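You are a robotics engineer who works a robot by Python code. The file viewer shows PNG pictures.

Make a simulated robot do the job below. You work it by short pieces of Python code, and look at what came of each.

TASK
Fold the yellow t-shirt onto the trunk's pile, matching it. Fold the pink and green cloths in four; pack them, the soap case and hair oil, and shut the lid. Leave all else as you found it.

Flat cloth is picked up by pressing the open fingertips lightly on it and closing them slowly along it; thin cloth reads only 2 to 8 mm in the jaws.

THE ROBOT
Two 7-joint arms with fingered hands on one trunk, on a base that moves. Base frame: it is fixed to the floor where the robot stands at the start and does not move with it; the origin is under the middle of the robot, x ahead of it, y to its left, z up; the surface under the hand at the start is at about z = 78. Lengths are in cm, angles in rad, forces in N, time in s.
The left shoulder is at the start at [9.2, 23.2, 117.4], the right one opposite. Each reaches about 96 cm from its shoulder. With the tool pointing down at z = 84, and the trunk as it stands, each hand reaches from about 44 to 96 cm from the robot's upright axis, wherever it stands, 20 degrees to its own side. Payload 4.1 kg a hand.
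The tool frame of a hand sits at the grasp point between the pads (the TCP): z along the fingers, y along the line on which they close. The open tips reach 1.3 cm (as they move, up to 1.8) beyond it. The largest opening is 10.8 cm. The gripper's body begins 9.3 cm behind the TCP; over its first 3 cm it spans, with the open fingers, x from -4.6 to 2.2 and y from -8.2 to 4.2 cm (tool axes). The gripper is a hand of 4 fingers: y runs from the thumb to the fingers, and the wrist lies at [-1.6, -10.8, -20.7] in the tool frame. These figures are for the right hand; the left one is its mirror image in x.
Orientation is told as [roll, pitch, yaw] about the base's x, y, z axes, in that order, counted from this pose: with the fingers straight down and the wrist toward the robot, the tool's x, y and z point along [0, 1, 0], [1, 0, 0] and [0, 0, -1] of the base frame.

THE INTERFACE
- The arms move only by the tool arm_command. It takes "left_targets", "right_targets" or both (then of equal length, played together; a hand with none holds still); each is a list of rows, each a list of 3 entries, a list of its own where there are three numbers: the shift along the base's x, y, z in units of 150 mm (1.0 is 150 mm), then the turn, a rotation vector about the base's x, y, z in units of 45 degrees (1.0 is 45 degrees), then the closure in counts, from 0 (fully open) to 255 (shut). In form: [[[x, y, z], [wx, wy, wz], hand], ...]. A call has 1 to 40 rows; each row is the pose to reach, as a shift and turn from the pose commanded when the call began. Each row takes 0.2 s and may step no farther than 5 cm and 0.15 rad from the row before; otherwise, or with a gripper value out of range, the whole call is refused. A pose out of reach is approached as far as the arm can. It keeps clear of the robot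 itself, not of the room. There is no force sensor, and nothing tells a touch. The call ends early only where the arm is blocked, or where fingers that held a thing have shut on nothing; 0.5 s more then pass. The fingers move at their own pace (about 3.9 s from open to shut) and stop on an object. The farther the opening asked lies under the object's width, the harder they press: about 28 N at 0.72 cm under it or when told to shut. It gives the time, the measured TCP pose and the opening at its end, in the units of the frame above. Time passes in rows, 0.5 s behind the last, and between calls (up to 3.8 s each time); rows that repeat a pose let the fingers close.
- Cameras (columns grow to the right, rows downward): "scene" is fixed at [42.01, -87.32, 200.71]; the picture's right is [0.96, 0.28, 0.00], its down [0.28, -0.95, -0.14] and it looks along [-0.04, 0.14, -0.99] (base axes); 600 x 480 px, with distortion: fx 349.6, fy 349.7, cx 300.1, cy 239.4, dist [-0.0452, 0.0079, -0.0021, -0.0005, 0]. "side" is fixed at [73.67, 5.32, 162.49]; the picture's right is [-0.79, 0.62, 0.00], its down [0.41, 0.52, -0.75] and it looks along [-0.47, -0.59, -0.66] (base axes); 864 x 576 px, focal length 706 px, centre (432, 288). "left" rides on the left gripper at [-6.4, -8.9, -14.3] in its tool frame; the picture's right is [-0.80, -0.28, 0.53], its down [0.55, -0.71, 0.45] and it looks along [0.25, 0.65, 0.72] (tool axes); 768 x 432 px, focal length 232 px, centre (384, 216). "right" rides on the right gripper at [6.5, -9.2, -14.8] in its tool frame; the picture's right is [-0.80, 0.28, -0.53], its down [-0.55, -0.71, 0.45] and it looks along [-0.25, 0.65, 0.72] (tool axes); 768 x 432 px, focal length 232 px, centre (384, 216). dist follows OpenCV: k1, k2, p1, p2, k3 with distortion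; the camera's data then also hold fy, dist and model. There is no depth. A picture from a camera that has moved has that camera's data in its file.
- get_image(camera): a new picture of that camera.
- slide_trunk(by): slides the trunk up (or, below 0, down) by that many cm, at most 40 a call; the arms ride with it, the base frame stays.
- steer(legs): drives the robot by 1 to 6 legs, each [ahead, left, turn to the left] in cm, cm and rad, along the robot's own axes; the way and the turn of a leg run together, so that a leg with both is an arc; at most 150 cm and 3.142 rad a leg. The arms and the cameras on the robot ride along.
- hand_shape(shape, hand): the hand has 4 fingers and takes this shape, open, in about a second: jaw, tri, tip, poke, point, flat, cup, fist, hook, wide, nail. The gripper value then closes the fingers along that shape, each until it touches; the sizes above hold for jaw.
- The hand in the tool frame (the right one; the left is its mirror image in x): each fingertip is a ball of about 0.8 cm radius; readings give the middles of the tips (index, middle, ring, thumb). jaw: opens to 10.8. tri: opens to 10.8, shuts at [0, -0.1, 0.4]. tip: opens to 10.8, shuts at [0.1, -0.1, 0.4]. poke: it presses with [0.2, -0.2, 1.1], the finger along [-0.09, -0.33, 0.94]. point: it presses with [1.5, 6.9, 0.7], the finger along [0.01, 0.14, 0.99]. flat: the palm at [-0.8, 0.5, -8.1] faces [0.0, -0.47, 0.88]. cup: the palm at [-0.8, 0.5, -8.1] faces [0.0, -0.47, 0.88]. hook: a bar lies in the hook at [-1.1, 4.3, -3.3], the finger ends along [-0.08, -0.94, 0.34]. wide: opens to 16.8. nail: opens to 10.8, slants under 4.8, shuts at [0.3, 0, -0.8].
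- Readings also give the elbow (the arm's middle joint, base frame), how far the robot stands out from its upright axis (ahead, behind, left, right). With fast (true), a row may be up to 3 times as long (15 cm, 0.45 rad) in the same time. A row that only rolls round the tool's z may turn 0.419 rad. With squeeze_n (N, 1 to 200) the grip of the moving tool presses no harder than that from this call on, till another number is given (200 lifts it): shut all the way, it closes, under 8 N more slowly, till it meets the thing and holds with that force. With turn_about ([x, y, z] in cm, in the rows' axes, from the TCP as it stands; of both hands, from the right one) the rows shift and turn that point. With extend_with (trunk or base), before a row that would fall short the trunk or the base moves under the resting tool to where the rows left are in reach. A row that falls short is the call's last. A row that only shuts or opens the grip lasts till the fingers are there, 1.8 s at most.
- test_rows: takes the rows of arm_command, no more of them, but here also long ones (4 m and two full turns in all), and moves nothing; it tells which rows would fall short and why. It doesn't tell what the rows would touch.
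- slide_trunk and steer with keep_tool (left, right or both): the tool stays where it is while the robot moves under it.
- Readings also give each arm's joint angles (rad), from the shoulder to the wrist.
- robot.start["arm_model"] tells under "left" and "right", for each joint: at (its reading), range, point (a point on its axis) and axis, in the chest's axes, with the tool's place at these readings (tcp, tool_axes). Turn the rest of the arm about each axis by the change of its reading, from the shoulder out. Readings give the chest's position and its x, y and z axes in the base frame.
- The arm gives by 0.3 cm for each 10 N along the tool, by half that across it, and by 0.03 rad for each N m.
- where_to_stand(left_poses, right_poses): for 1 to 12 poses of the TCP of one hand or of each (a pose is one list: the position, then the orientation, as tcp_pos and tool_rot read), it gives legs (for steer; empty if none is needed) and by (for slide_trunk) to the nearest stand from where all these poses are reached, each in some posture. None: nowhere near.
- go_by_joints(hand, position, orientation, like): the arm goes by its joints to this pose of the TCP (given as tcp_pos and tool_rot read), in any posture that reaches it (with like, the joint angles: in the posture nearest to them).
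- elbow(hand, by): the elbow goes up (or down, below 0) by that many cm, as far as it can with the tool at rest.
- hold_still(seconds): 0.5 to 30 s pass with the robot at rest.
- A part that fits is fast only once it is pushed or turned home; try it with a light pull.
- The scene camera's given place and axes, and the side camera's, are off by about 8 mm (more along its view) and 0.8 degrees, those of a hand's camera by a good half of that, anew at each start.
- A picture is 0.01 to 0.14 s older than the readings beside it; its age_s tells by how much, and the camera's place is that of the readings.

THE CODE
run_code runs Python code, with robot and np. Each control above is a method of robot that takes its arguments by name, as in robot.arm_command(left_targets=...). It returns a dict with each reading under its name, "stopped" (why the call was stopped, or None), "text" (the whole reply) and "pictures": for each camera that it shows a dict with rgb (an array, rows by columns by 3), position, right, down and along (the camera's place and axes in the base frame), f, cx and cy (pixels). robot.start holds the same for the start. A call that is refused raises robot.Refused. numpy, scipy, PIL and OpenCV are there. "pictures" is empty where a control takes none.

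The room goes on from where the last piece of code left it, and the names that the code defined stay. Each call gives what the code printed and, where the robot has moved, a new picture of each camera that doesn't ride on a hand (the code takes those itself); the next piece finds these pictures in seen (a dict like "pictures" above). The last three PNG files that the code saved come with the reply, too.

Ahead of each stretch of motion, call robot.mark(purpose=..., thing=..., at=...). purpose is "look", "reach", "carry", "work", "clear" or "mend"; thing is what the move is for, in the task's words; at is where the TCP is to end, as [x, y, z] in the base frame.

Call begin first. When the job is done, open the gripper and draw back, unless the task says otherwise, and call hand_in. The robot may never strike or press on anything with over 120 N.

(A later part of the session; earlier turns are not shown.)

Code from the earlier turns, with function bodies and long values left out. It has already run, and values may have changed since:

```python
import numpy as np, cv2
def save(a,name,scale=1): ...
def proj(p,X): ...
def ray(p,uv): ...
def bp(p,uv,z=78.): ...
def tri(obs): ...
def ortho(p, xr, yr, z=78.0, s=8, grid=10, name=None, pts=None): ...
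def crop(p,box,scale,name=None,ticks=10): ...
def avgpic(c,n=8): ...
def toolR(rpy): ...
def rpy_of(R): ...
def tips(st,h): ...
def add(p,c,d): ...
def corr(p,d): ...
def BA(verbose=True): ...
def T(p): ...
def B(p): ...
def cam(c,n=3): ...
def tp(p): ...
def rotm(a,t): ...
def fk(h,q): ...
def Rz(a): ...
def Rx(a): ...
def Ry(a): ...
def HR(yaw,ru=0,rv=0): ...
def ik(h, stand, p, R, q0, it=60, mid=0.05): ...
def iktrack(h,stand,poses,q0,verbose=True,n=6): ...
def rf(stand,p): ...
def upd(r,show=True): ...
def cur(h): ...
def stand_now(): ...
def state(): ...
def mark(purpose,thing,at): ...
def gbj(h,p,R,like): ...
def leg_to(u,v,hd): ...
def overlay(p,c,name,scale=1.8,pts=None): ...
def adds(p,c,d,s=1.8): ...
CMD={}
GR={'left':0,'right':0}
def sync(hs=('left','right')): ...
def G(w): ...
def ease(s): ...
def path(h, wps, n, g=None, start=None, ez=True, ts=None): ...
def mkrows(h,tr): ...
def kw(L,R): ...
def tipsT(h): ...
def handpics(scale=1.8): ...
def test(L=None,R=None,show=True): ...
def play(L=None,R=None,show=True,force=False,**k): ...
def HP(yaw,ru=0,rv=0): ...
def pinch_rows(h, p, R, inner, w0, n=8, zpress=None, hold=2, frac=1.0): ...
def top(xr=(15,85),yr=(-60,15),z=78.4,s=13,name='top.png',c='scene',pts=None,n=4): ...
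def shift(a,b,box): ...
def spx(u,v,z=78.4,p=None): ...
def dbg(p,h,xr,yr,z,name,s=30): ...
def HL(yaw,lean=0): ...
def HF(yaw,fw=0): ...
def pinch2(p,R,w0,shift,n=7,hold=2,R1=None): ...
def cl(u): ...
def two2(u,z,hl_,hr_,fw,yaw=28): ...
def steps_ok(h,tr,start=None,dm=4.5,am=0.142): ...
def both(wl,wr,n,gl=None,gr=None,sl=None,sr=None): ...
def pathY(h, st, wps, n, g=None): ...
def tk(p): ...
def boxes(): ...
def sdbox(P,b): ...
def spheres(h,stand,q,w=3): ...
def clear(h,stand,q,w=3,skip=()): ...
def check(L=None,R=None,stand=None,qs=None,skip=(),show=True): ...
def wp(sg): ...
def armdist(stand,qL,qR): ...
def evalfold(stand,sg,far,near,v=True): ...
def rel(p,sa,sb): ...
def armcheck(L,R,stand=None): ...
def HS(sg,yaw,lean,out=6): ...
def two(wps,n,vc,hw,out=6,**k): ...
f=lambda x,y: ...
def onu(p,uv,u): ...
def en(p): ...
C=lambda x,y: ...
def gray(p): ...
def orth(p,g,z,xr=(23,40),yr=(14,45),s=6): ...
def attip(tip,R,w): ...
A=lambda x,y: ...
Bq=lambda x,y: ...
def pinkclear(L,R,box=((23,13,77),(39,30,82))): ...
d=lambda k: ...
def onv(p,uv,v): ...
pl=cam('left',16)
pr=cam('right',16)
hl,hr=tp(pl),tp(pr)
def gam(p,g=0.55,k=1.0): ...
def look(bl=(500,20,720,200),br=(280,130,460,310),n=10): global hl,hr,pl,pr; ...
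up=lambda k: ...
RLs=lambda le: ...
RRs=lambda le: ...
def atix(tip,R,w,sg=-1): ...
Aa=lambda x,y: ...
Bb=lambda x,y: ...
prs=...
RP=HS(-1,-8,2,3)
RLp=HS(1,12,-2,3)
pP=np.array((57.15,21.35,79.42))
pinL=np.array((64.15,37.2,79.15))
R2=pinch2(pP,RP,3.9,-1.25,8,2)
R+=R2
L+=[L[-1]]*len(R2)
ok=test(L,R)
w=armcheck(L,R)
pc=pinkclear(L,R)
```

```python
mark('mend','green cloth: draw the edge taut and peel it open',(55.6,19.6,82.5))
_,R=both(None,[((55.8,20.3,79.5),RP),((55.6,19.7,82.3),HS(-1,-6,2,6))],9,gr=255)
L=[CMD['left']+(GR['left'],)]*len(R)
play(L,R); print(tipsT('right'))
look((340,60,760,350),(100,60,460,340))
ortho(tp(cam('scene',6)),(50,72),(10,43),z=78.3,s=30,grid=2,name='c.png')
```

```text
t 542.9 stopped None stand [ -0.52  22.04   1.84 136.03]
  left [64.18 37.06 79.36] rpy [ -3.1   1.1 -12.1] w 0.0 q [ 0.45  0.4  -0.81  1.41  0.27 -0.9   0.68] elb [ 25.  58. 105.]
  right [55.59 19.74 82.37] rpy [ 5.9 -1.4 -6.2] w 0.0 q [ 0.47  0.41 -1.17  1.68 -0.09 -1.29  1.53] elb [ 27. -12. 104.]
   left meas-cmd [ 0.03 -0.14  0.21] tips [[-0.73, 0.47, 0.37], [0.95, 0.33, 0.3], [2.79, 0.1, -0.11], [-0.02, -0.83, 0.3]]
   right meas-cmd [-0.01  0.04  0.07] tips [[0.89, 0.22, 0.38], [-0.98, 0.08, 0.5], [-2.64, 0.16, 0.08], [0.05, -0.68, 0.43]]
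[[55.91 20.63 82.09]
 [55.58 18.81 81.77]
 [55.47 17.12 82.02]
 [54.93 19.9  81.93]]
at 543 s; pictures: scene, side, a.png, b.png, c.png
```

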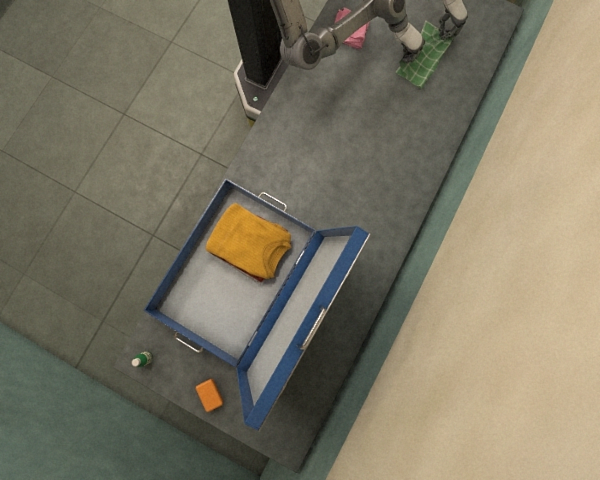

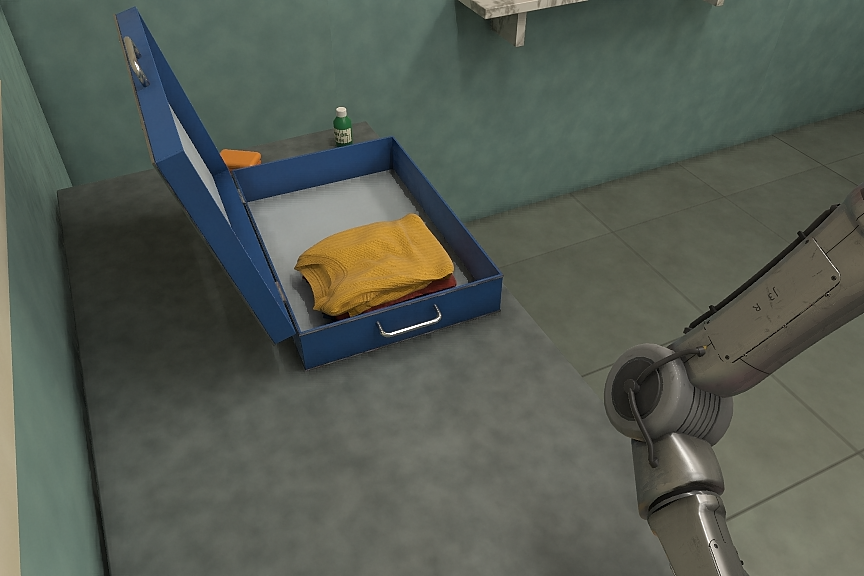

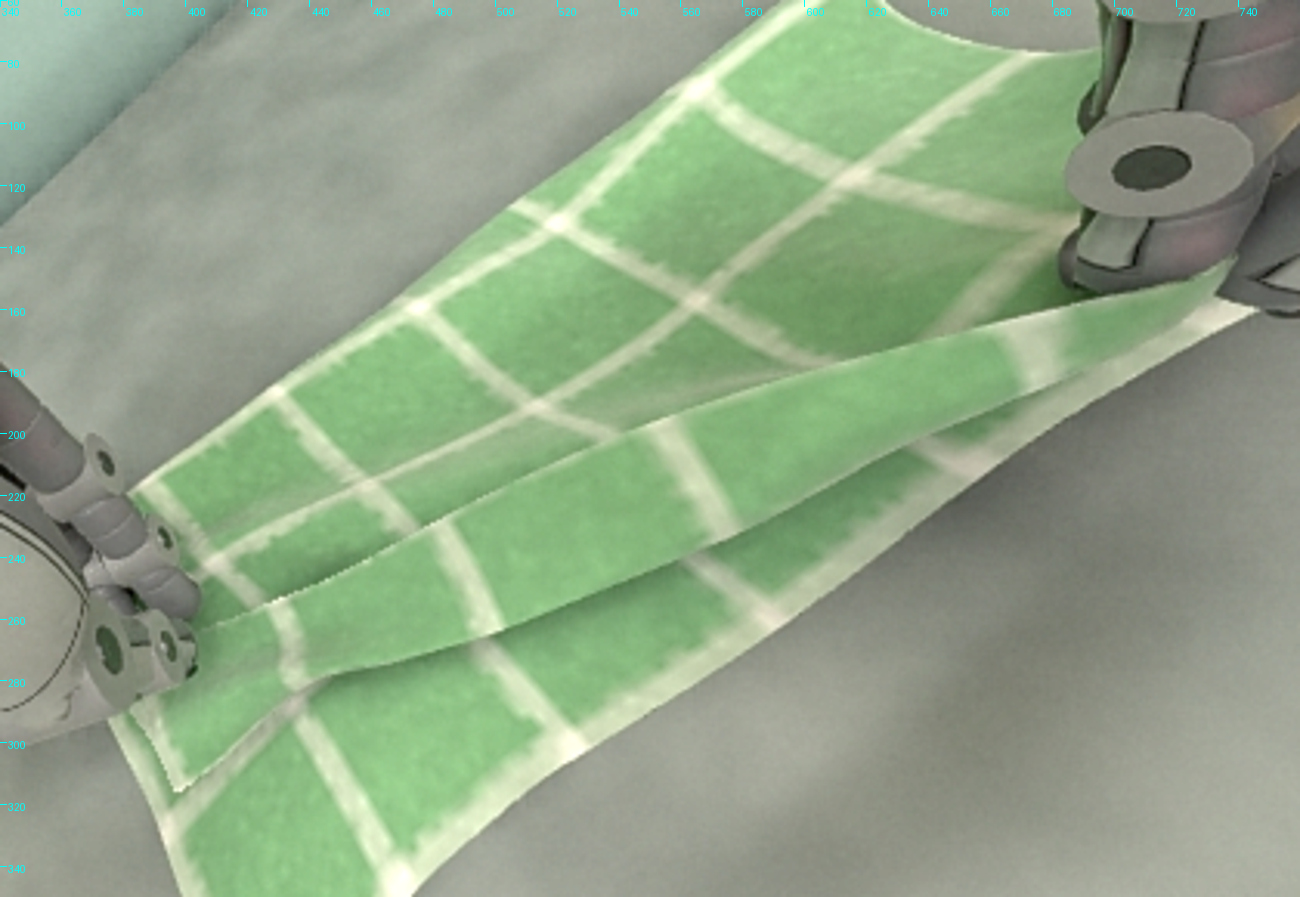

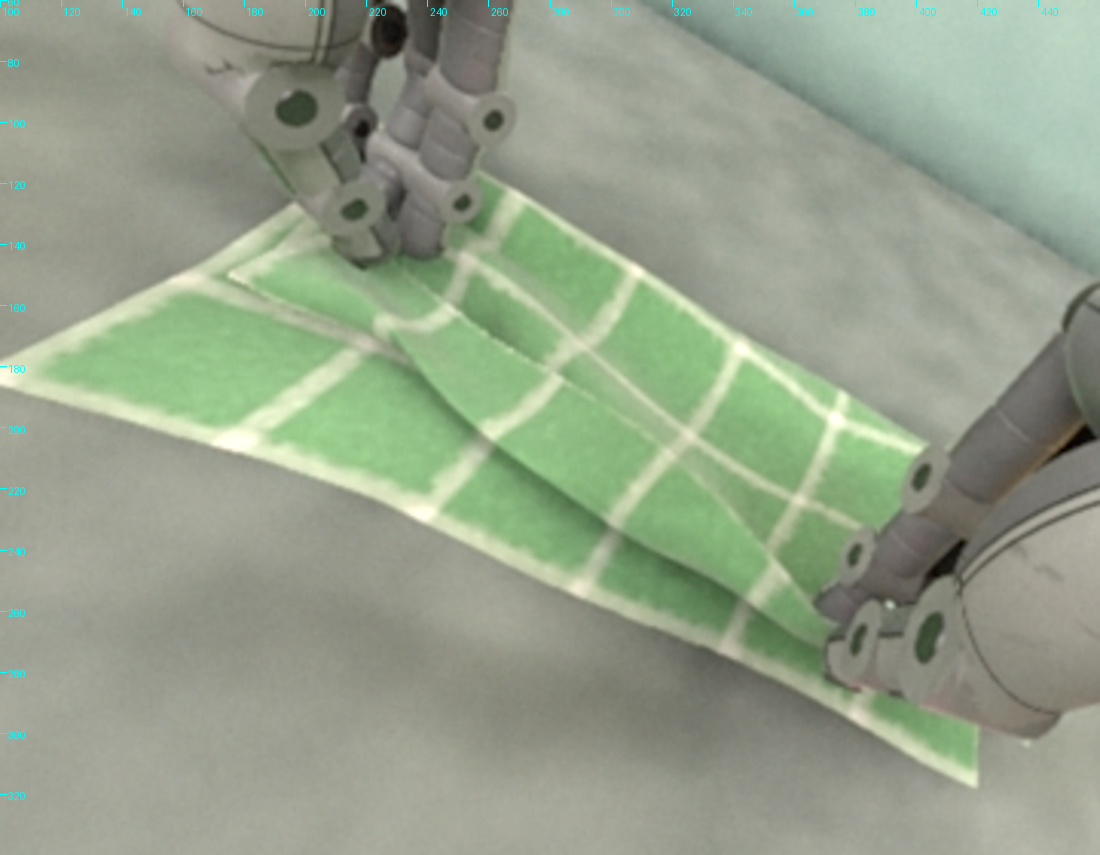

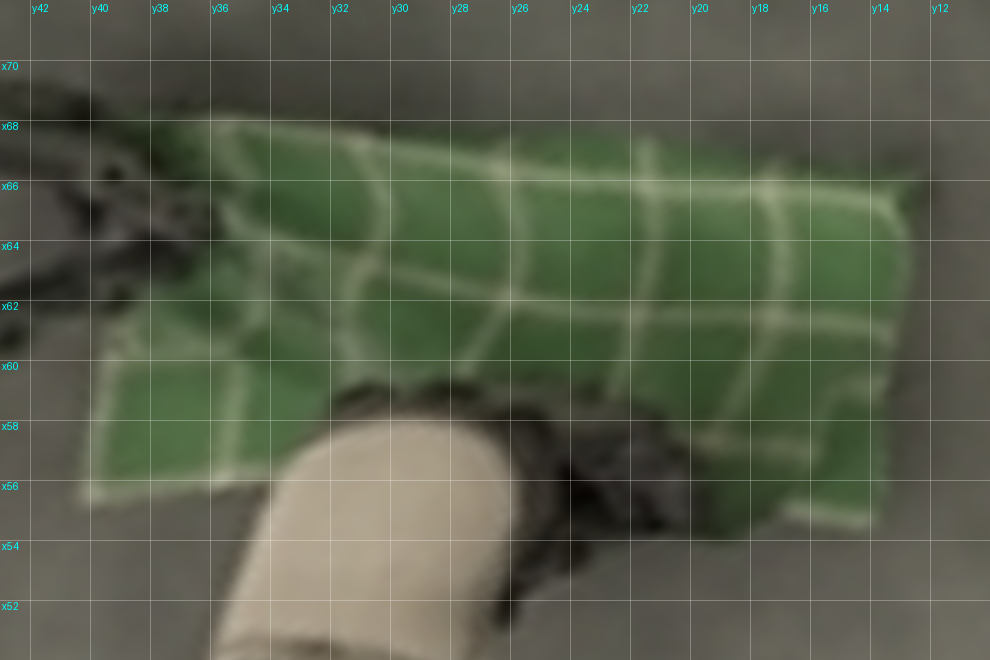

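```python
Aa=lambda x,y:(340+x*420/1300,60+y*420/1300); Bb=lambda x,y:(100+x*360/1100,60+y*360/1100)
prs={'S5 X':((212,563),(468,257)),'S5 edge':((278,602),(452,310)),'S5 nose':((292,672),(385,325)),'S5 bot':((398,882),(238,441)),
'S4 X':((368,485),(580,345)),'S4 edge':((440,520),(555,376)),'S4 nose':((492,631),(487,437)),'S4 bot':((570,745),(425,512)),
'S3 X':((537,407),(690,434)),'S3 edge':((665,420),(677,455)),'S3 nose':((722,538),(617,524)),'S3 bot':((768,615),(583,588)),
'S2 X':((697,300),(800,498)),'S2 edge':((1025,318),(778,568)),'S2 bot':((965,470),(732,648))}
for k,(a,b) in prs.items():
    X,e=tri([(hl,Aa(*a)),(hr,Bb(*b))]); print(k,X.round(2),np.round(e,2))
```

```text
S5 X [65.04 34.77 78.35] [0.06 0.06]
S5 edge [62.87 34.07 78.16] [0.03 0.03]
S5 nose [60.95 34.91 78.6 ] [0.01 0.01]
S5 bot [56.44 35.96 77.47] [0.04 0.04]
S4 X [63.54 30.28 78.52] [0.01 0.01]
S4 edge [60.93 30.04 79.78] [0.02 0.02]
S4 nose [58.78 30.88 78.61] [0.02 0.02]
S4 bot [56.43 31.32 77.57] [0.07 0.07]
S3 X [62.41 25.89 78.05] [0.06 0.06]
S3 edge [59.11 25.98 80.96] [0.09 0.09]
S3 nose [57.28 26.65 79.37] [0.09 0.09]
S3 bot [56.06 26.73 77.54] [0.06 0.06]
S2 X [61.82 21.6  78.1 ] [0.06 0.06]
S2 edge [56.39 22.47 82.06] [0.01 0.01]
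S2 bot [55.96 22.16 77.5 ] [0.12 0.12]
at 543 s; pictures: none, as the robot has not moved
```

```python
RLq=HS(1,24,0,0); pQ=np.array((60.25,30.2,79.6)); RRq=HS(-1,10,2,14)
mark('mend','green cloth: take the raised edge with the left hand',(58.8,30.9,79.6))
L,R=both([((64,36.8,81.5),RLp),((62,33,83.3),HS(1,20,0,1)),(pQ+up(2.4),RLq),(pQ,RLq)],[((55.9,19.8,82.4),RRq)],14,gl=lambda x:G(np.clip((x-.1)*7,0,3.8)),gr=255)
L2=pinch2(pQ,RLq,3.8,-1.55,8,2); L+=L2; R+=[R[-1]]*len(L2)
ok=test(L,R); c=check(L,R); w=armcheck(L,R); pc=pinkclear(L,R); print(len(L))
if ok and w[0]>1 and pc>0:
    play(L,R); print(tipsT('left'))
    look((300,100,700,400),(100,60,460,340))
```

```text
TEST: every row is in reach
 check left (7.4, 'palm', 'table', 0) min|q6| 0.91 end q [ 0.4   0.4  -0.92  1.55  0.2  -0.93  0.62] elb [ 23.  58. 104.] err 0.0
 check right (9.5, 'palm', 'table', 12) min|q6| 0.90 end q [ 0.46  0.53 -1.18  1.69 -0.03 -0.9   1.41] elb [ 27. -17. 106.] err 0.0
 arms (2.5, 'cam', 'cam', 9)
 pink {'left': (11.7, 'wrist', 23), 'right': (9.7, 'wrist', 13)}
24
t 549.5 stopped None stand [ -0.52  22.04   1.84 136.11]
  left [58.83 30.84 79.57] rpy [ -0.2   0.  -24. ] w 0.0 q [ 0.41  0.39 -0.92  1.55  0.2  -0.93  0.62] elb [ 23.  58. 104.]
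  right [55.85 19.8  82.48] rpy [13.6 -4.3  9.1] w 0.0 q [ 0.46  0.53 -1.18  1.71 -0.03 -0.91  1.41] elb [ 26. -17. 106.]
   left meas-cmd [-0.    0.01 -0.03] tips [[-0.97, 0.3, 0.49], [0.94, -0.03, 0.37], [2.81, 0.06, 0.03], [-0.17, -0.36, 0.4]]
   right meas-cmd [-0.05 -0.    0.08] tips [[0.89, 0.22, 0.38], [-0.98, 0.08, 0.5], [-2.64, 0.16, 0.08], [0.05, -0.68, 0.43]]
[[58.71 29.83 79.08]
 [59.18 31.71 79.2 ]
 [60.03 33.38 79.53]
 [58.43 30.83 79.17]]
at 550 s; pictures: scene, side, a.png, b.png
```

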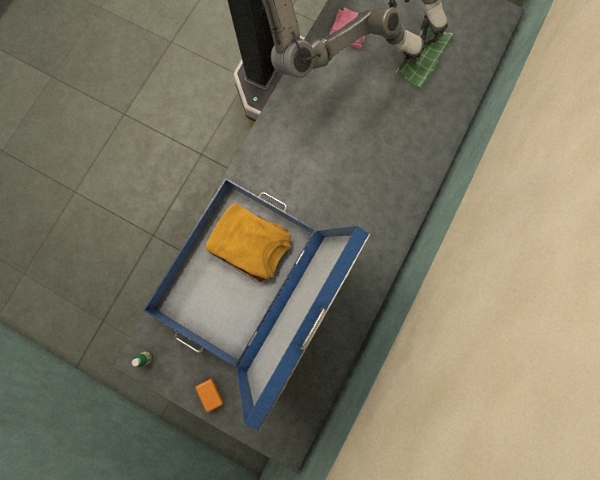

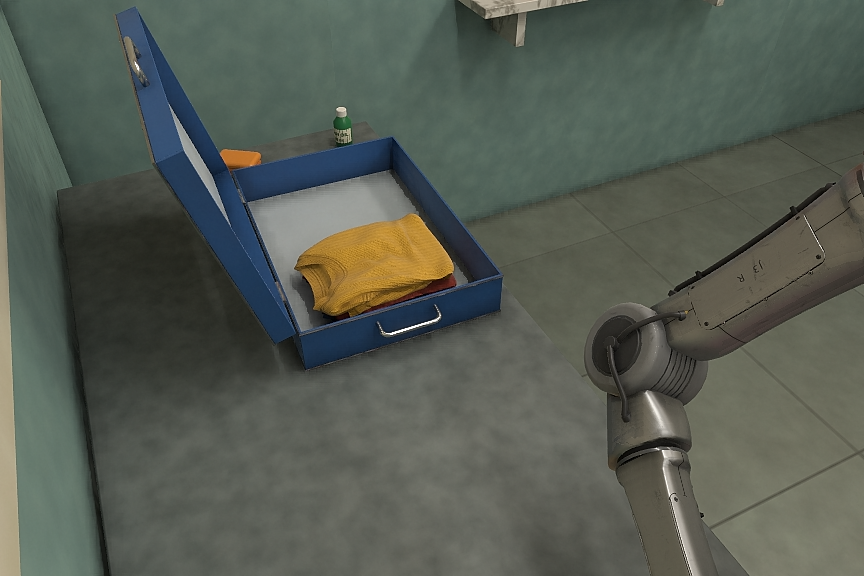

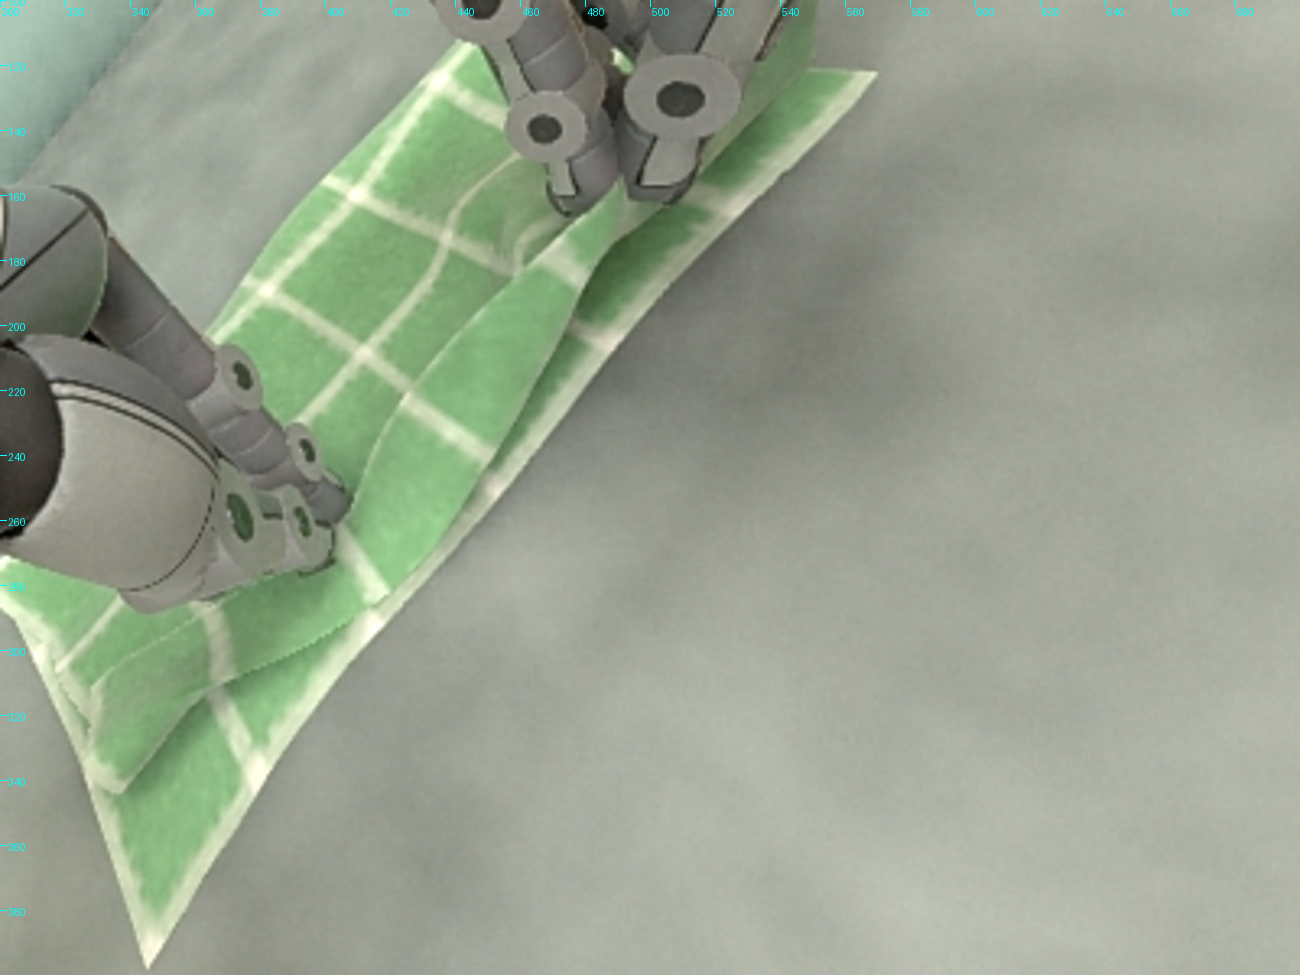

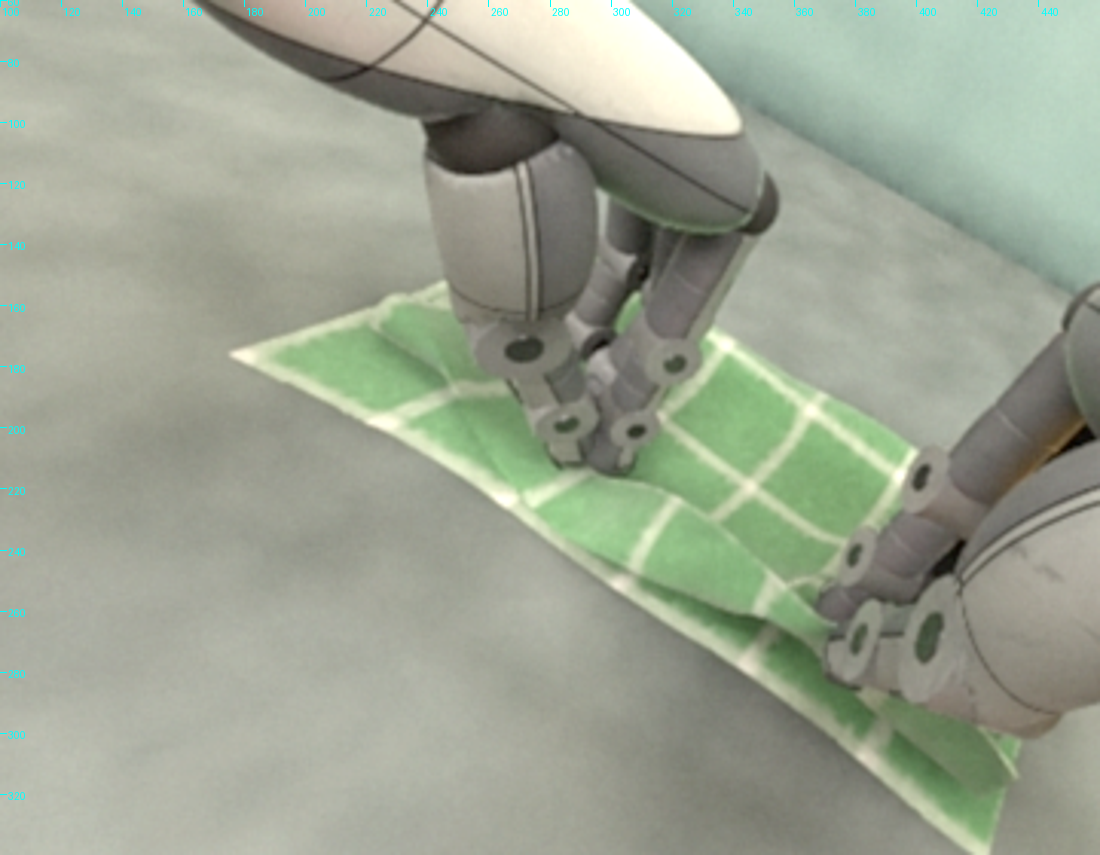

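```python
L,_=both([((58.9,30.9,82.3),RLq)],None,6,gl=255)
R=[CMD['right']+(255,)]*len(L)
play(L,R); print(tipsT('left'))
look((280,130,600,400),(140,100,460,340))
ortho(tp(cam('scene',6)),(50,72),(10,43),z=78.3,s=30,grid=2,name='c.png')
```

```text
t 551.3 stopped None stand [ -0.52  22.04   1.84 136.11]
  left [58.83 30.92 82.37] rpy [ -0.2  -0.1 -23.9] w 0.0 q [ 0.42  0.41 -0.91  1.64  0.22 -1.    0.62] elb [ 23.  59. 104.]
  right [55.85 19.8  82.48] rpy [13.6 -4.3  9.1] w 0.0 q [ 0.46  0.54 -1.18  1.71 -0.03 -0.91  1.41] elb [ 26. -17. 106.]
   left meas-cmd [-0.07  0.02  0.07] tips [[-0.85, 0.49, 0.53], [1.06, 0.25, 0.39], [2.83, 0.38, -0.07], [-0.15, -0.52, 0.33]]
   right meas-cmd [-0.05 -0.    0.08] tips [[0.89, 0.22, 0.38], [-0.98, 0.08, 0.5], [-2.64, 0.16, 0.08], [0.05, -0.68, 0.43]]
[[58.93 29.95 81.84]
 [59.49 31.79 81.98]
 [60.32 33.36 82.43]
 [58.29 31.   82.04]]
at 555 s; pictures: scene, side, a.png, b.png, c.png
```

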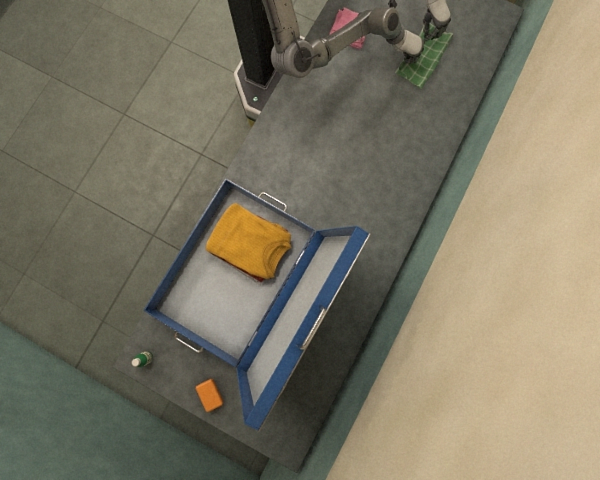

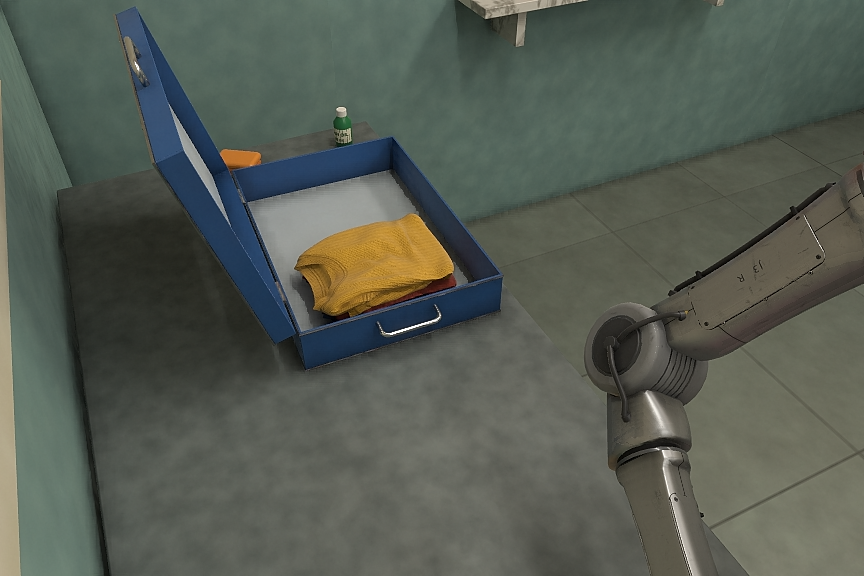

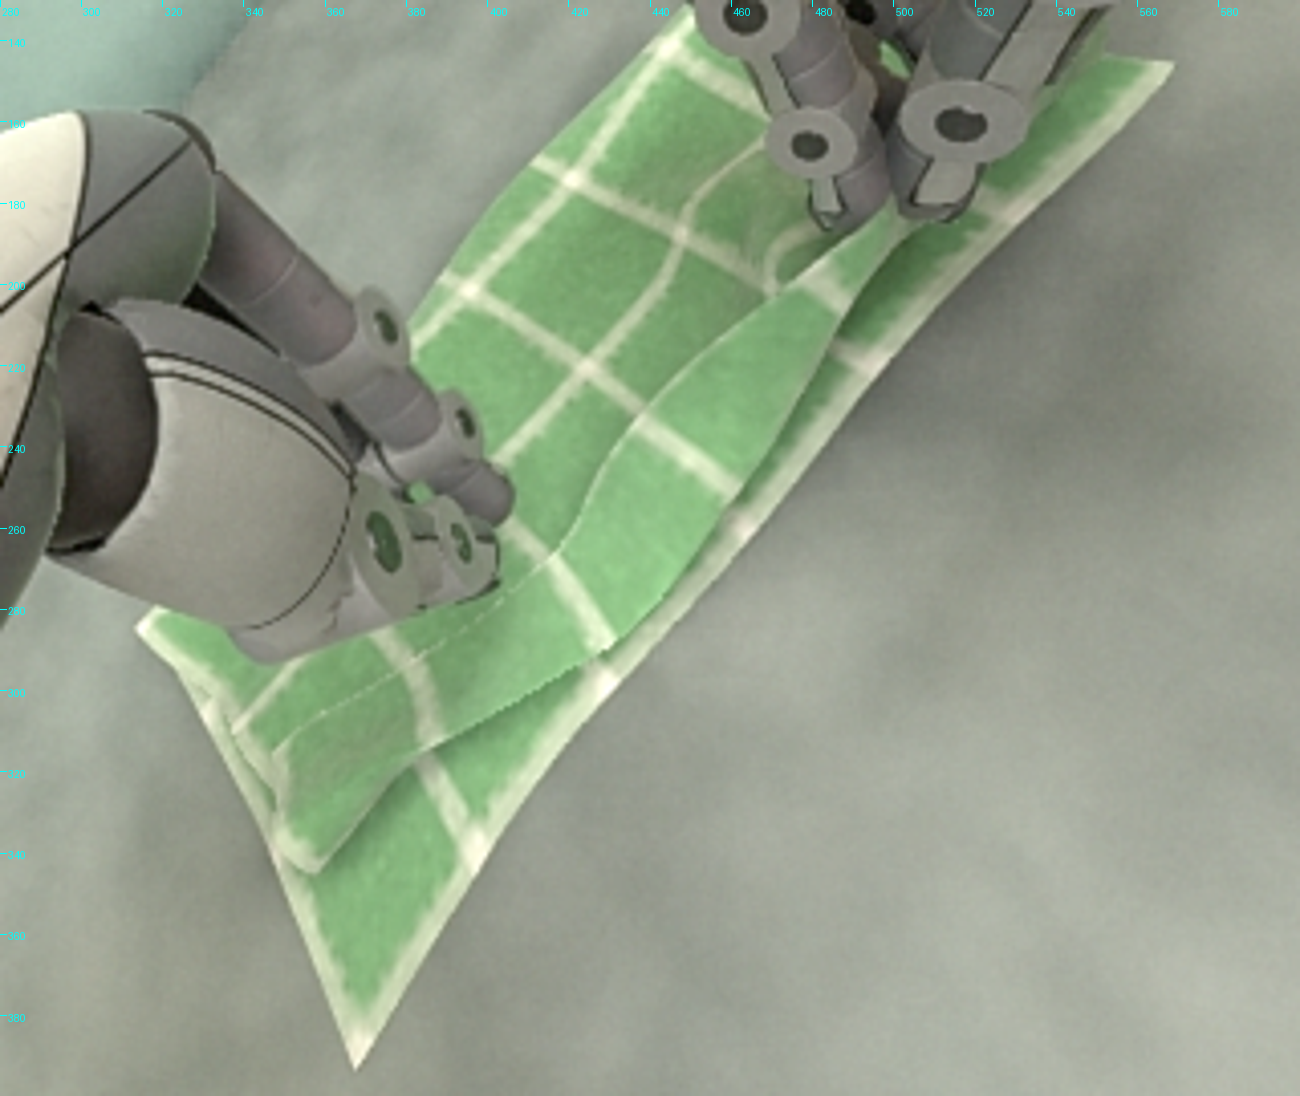

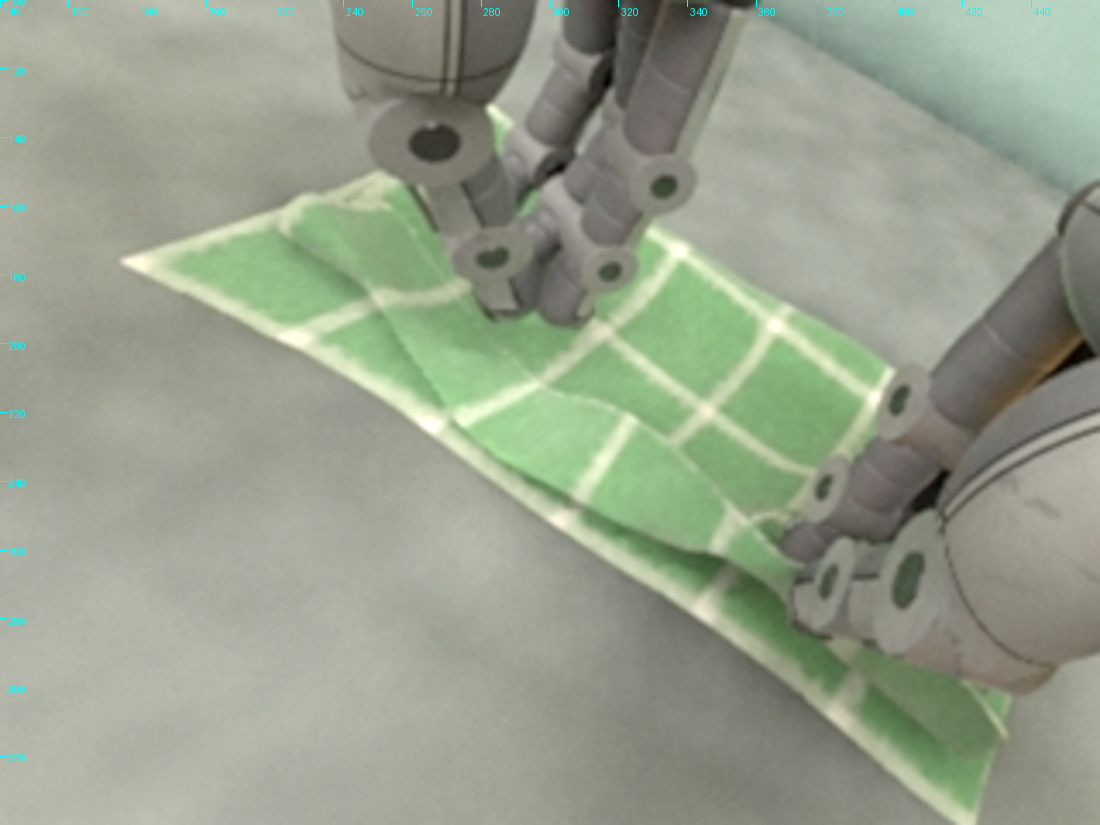

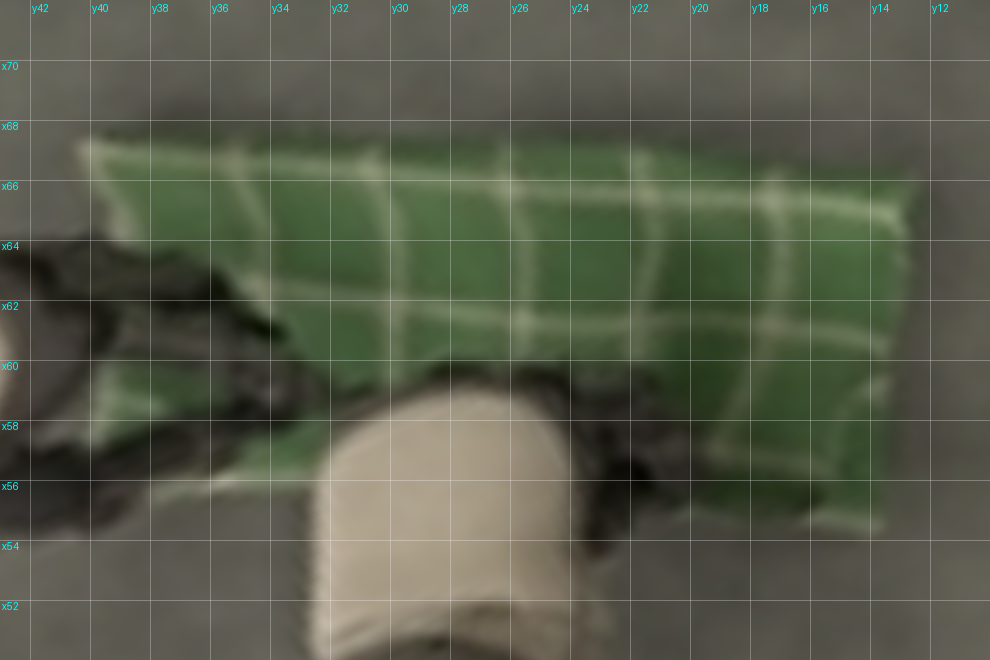

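```python
Aa=lambda x,y:(280+x*320/1300,130+y*320/1300); Bb=lambda x,y:(140+x*320/1100,100+y*320/1100)
prs={'L edge':((275,752),(390,203)),'L nose':((315,870),(280,232)),'S5 edge':((412,660),(440,292)),'S5 nose':((432,745),(378,298)),'S5 bot':((472,858),(298,338)),
'S4 edge':((552,557),(537,382)),'S4 nose':((605,645),(455,418)),'S4 bot':((607,682),(432,425)),
'S3 X':((587,368),(707,411)),'S3 edge':((638,418),(630,416)),'S3 nose':((735,492),(578,502)),'S3 bot':((742,528),(565,517)),
'S2 edge':((805,275),(737,515)),'S2 nose':((848,307),(718,553)),'S2 bot':((872,367),(705,605))}
for k,(a,b) in prs.items():
    X,e=tri([(hl,Aa(*a)),(hr,Bb(*b))]); print(k,X.round(2),np.round(e,2))
mark('mend','green cloth: run a fingertip along inside the flap',(58,37,79.6))
upd(robot.hand_shape(shape='tip',hand='left')); GR['left']=0; sync(('left',))
print((tipsT('left')-cur('left')[0])@cur('left')[1])
look((240,60,640,400),(100,0,500,340))
```

```text
L edge [62.61 38.89 77.16] [0.05 0.05]
L nose [59.13 39.5  77.52] [0.09 0.09]
S5 edge [59.87 34.14 78.42] [0.2 0.2]
S5 nose [58.29 35.07 78.4 ] [0.01 0.01]
S5 bot [56.72 36.54 76.74] [0.04 0.04]
S4 edge [59.   30.06 78.03] [0.01 0.01]
S4 nose [56.53 30.77 78.15] [0.06 0.06]
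S4 bot [56.36 31.42 77.39] [0.02 0.02]
S3 X [61.94 25.68 77.5 ] [0. 0.]
S3 edge [57.91 26.48 80.56] [0.03 0.03]
S3 nose [56.04 26.45 78.7 ] [0.06 0.06]
S3 bot [56.14 26.84 77.29] [0.03 0.03]
S2 edge [56.24 22.55 81.7 ] [0.02 0.02]
S2 nose [55.57 22.48 80.88] [0. 0.]
S2 bot [55.98 22.24 77.51] [0.09 0.09]
t 555.8 stopped None stand [ -0.52  22.04   1.84 136.11]
  left [58.84 30.91 82.36] rpy [ -0.2  -0.1 -24. ] w 10.42 q [ 0.42  0.41 -0.91  1.64  0.22 -1.    0.62] elb [ 23.  59. 104.]
  right [55.85 19.79 82.48] rpy [13.6 -4.3  9.1] w 0.0 q [ 0.46  0.54 -1.18  1.71 -0.03 -0.91  1.41] elb [ 26. -17. 106.]
[[-0.21  6.01  0.43]
 [ 1.   -0.53 -5.06]
 [ 2.73 -1.04 -5.81]
 [ 0.66 -5.87  0.31]]
at 556 s; pictures: scene, side, a.png, b.png
```

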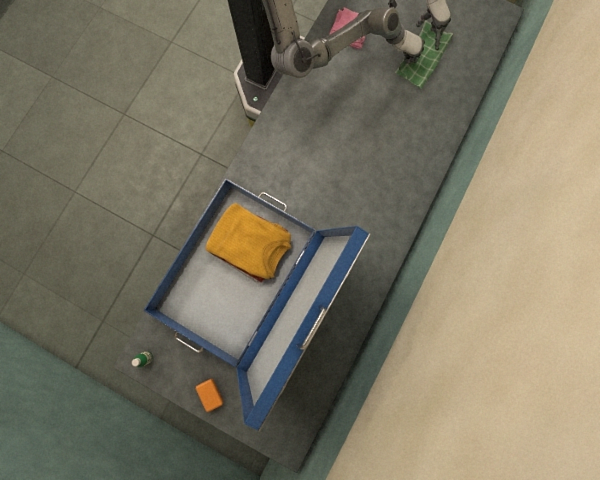

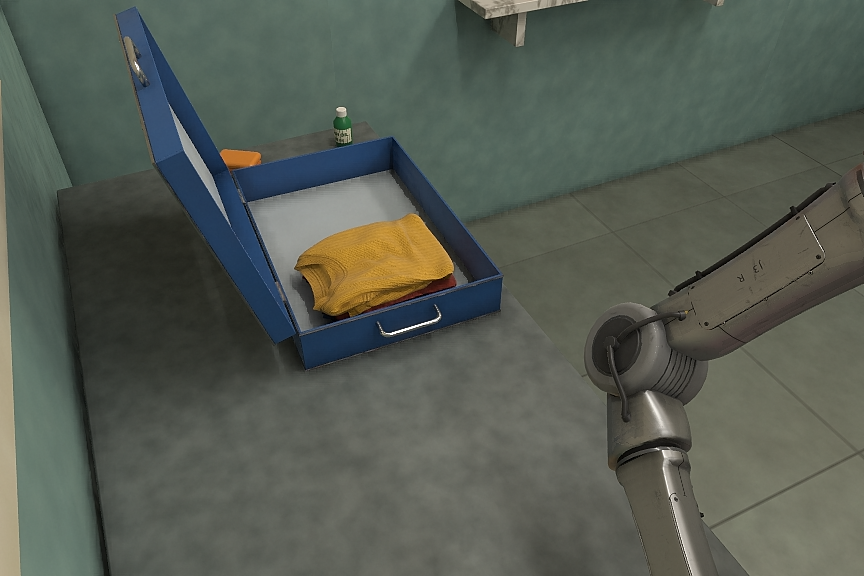

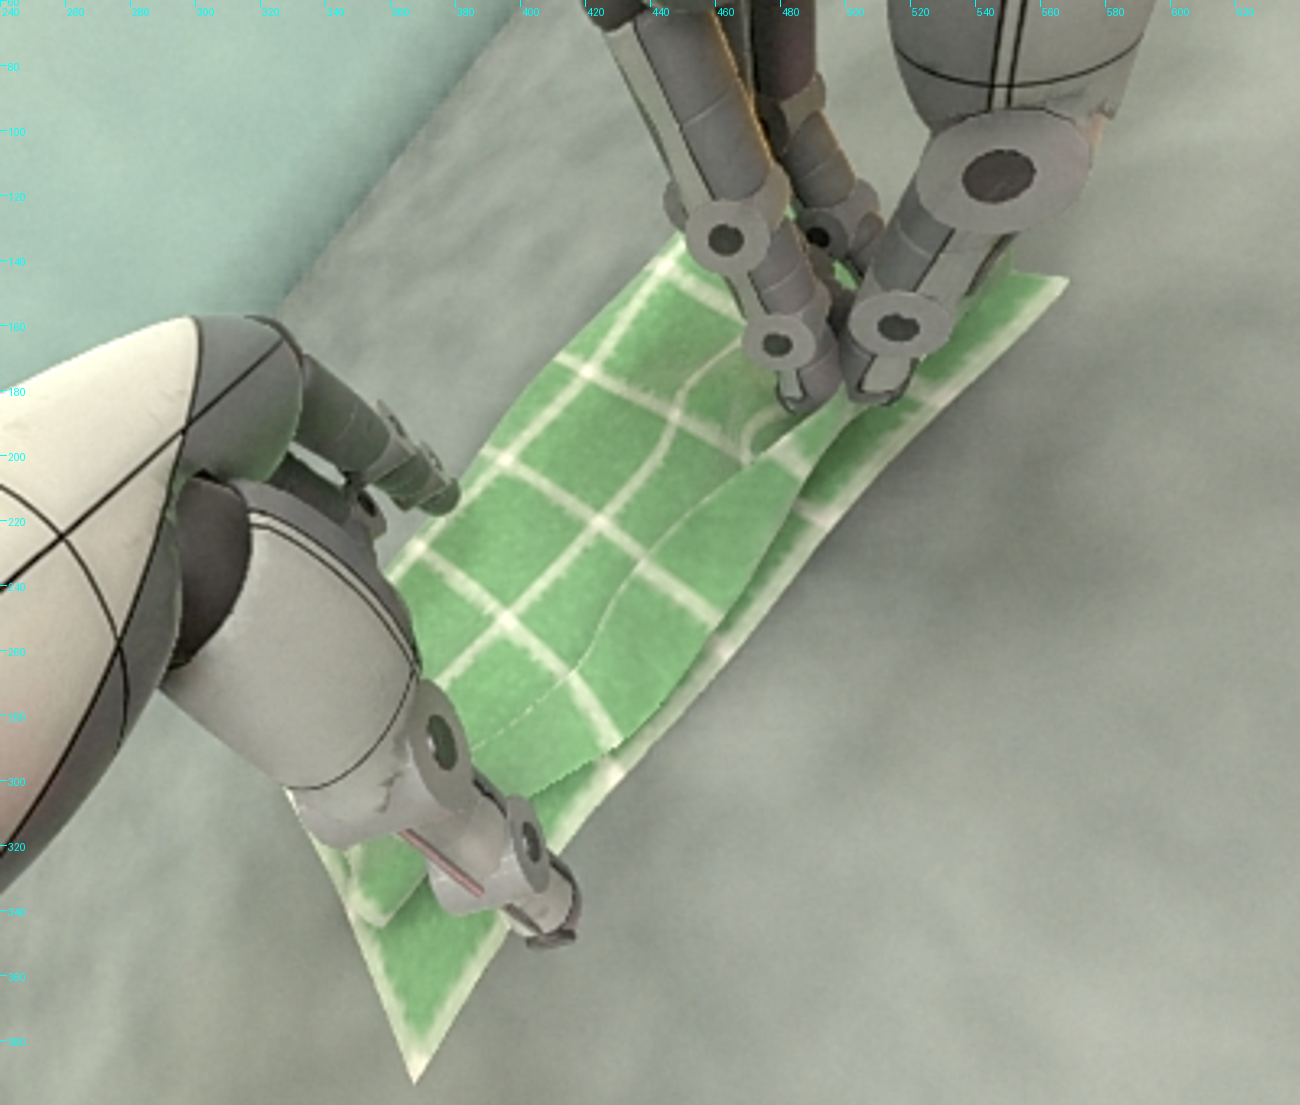

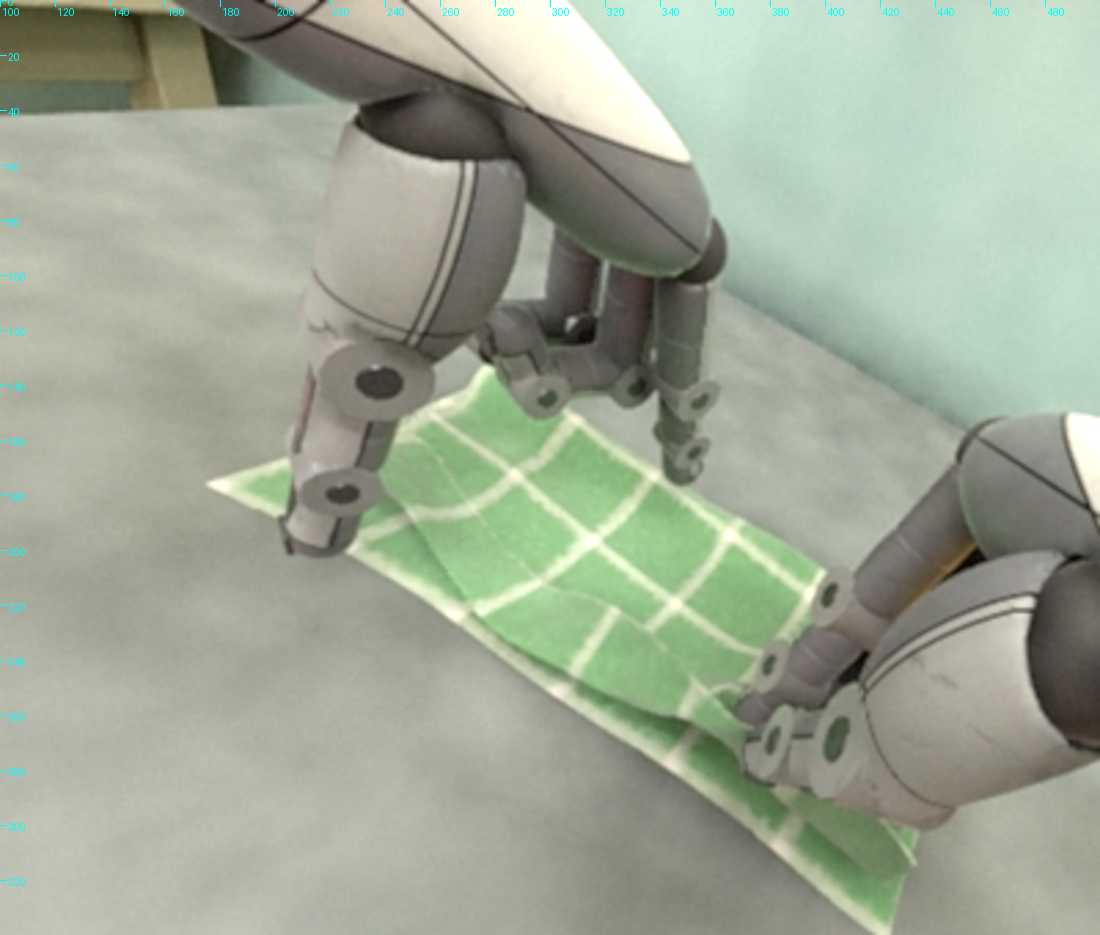

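```python
def att(tip,R,w): return (np.array(tip,float)-R@np.array((-.15,w/2+.7,.43)),R)
L,_=both([att((60.6,26.8,82),HL(-34,-6),5),att((59.6,26.3,79.9),HL(-40,-12),4.5)],None,11,gl=G(4.5))
L2,_=both([att((57.7,26.7,79.7),HL(-42,-14),4.5),att((57.2,28.8,79.4),HL(-46,-17),4.5),att((57.3,31.5,79.3),HL(-50,-20),4.5)],None,11,gl=G(4.5),sl=L[-1][:2])
L+=L2; R=[CMD['right']+(255,)]*len(L)
ok=test(L,R); c=check(L,R); w=armcheck(L,R); pc=pinkclear(L,R); print(len(L))
if ok and w[0]>.8 and pc>0:
    play(L,R); print(tipsT('left'))
    look((260,120,560,380),(140,100,460,340))
```

```text
TEST: every row is in reach
 check left (8.3, 'palm', 'table', 16) min|q6| 1.00 end q [ 0.64  0.51 -1.08  1.57  0.76 -1.15  0.17] elb [ 31.  60. 110.] err 0.0
 check right (9.5, 'palm', 'table', 0) min|q6| 0.90 end q [ 0.45  0.52 -1.17  1.69 -0.03 -0.9   1.4 ] elb [ 26. -17. 106.] err 0.0
 arms (1.6, 'finger', 'finger', 11)
 pink {'left': (13.2, 'thumb', 15), 'right': (9.8, 'wrist', 21)}
22
t 560.7 stopped None stand [ -0.52  22.04   1.84 136.09]
  left [55.76 33.64 80.66] rpy [  0.4  20.  -49.7] w 4.49 q [ 0.64  0.5  -1.08  1.58  0.74 -1.16  0.18] elb [ 30.  60. 110.]
  right [55.85 19.8  82.47] rpy [13.6 -4.3  9.1] w 0.0 q [ 0.46  0.54 -1.18  1.71 -0.03 -0.91  1.41] elb [ 26. -17. 106.]
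   left meas-cmd [ 0.03  0.03 -0.05] tips [[-0.01, 2.99, 0.41], [0.85, -0.44, -5.09], [2.71, -0.68, -5.91], [0.32, -3.08, 0.28]]
   right meas-cmd [-0.05 -0.    0.07] tips [[0.89, 0.22, 0.38], [-0.98, 0.08, 0.5], [-2.64, 0.16, 0.08], [0.05, -0.68, 0.43]]
[[57.48 31.6  79.25]
 [57.24 33.15 85.6 ]
 [58.69 34.3  86.46]
 [54.07 36.13 81.45]]
at 561 s; pictures: scene, side, a.png, b.png
```

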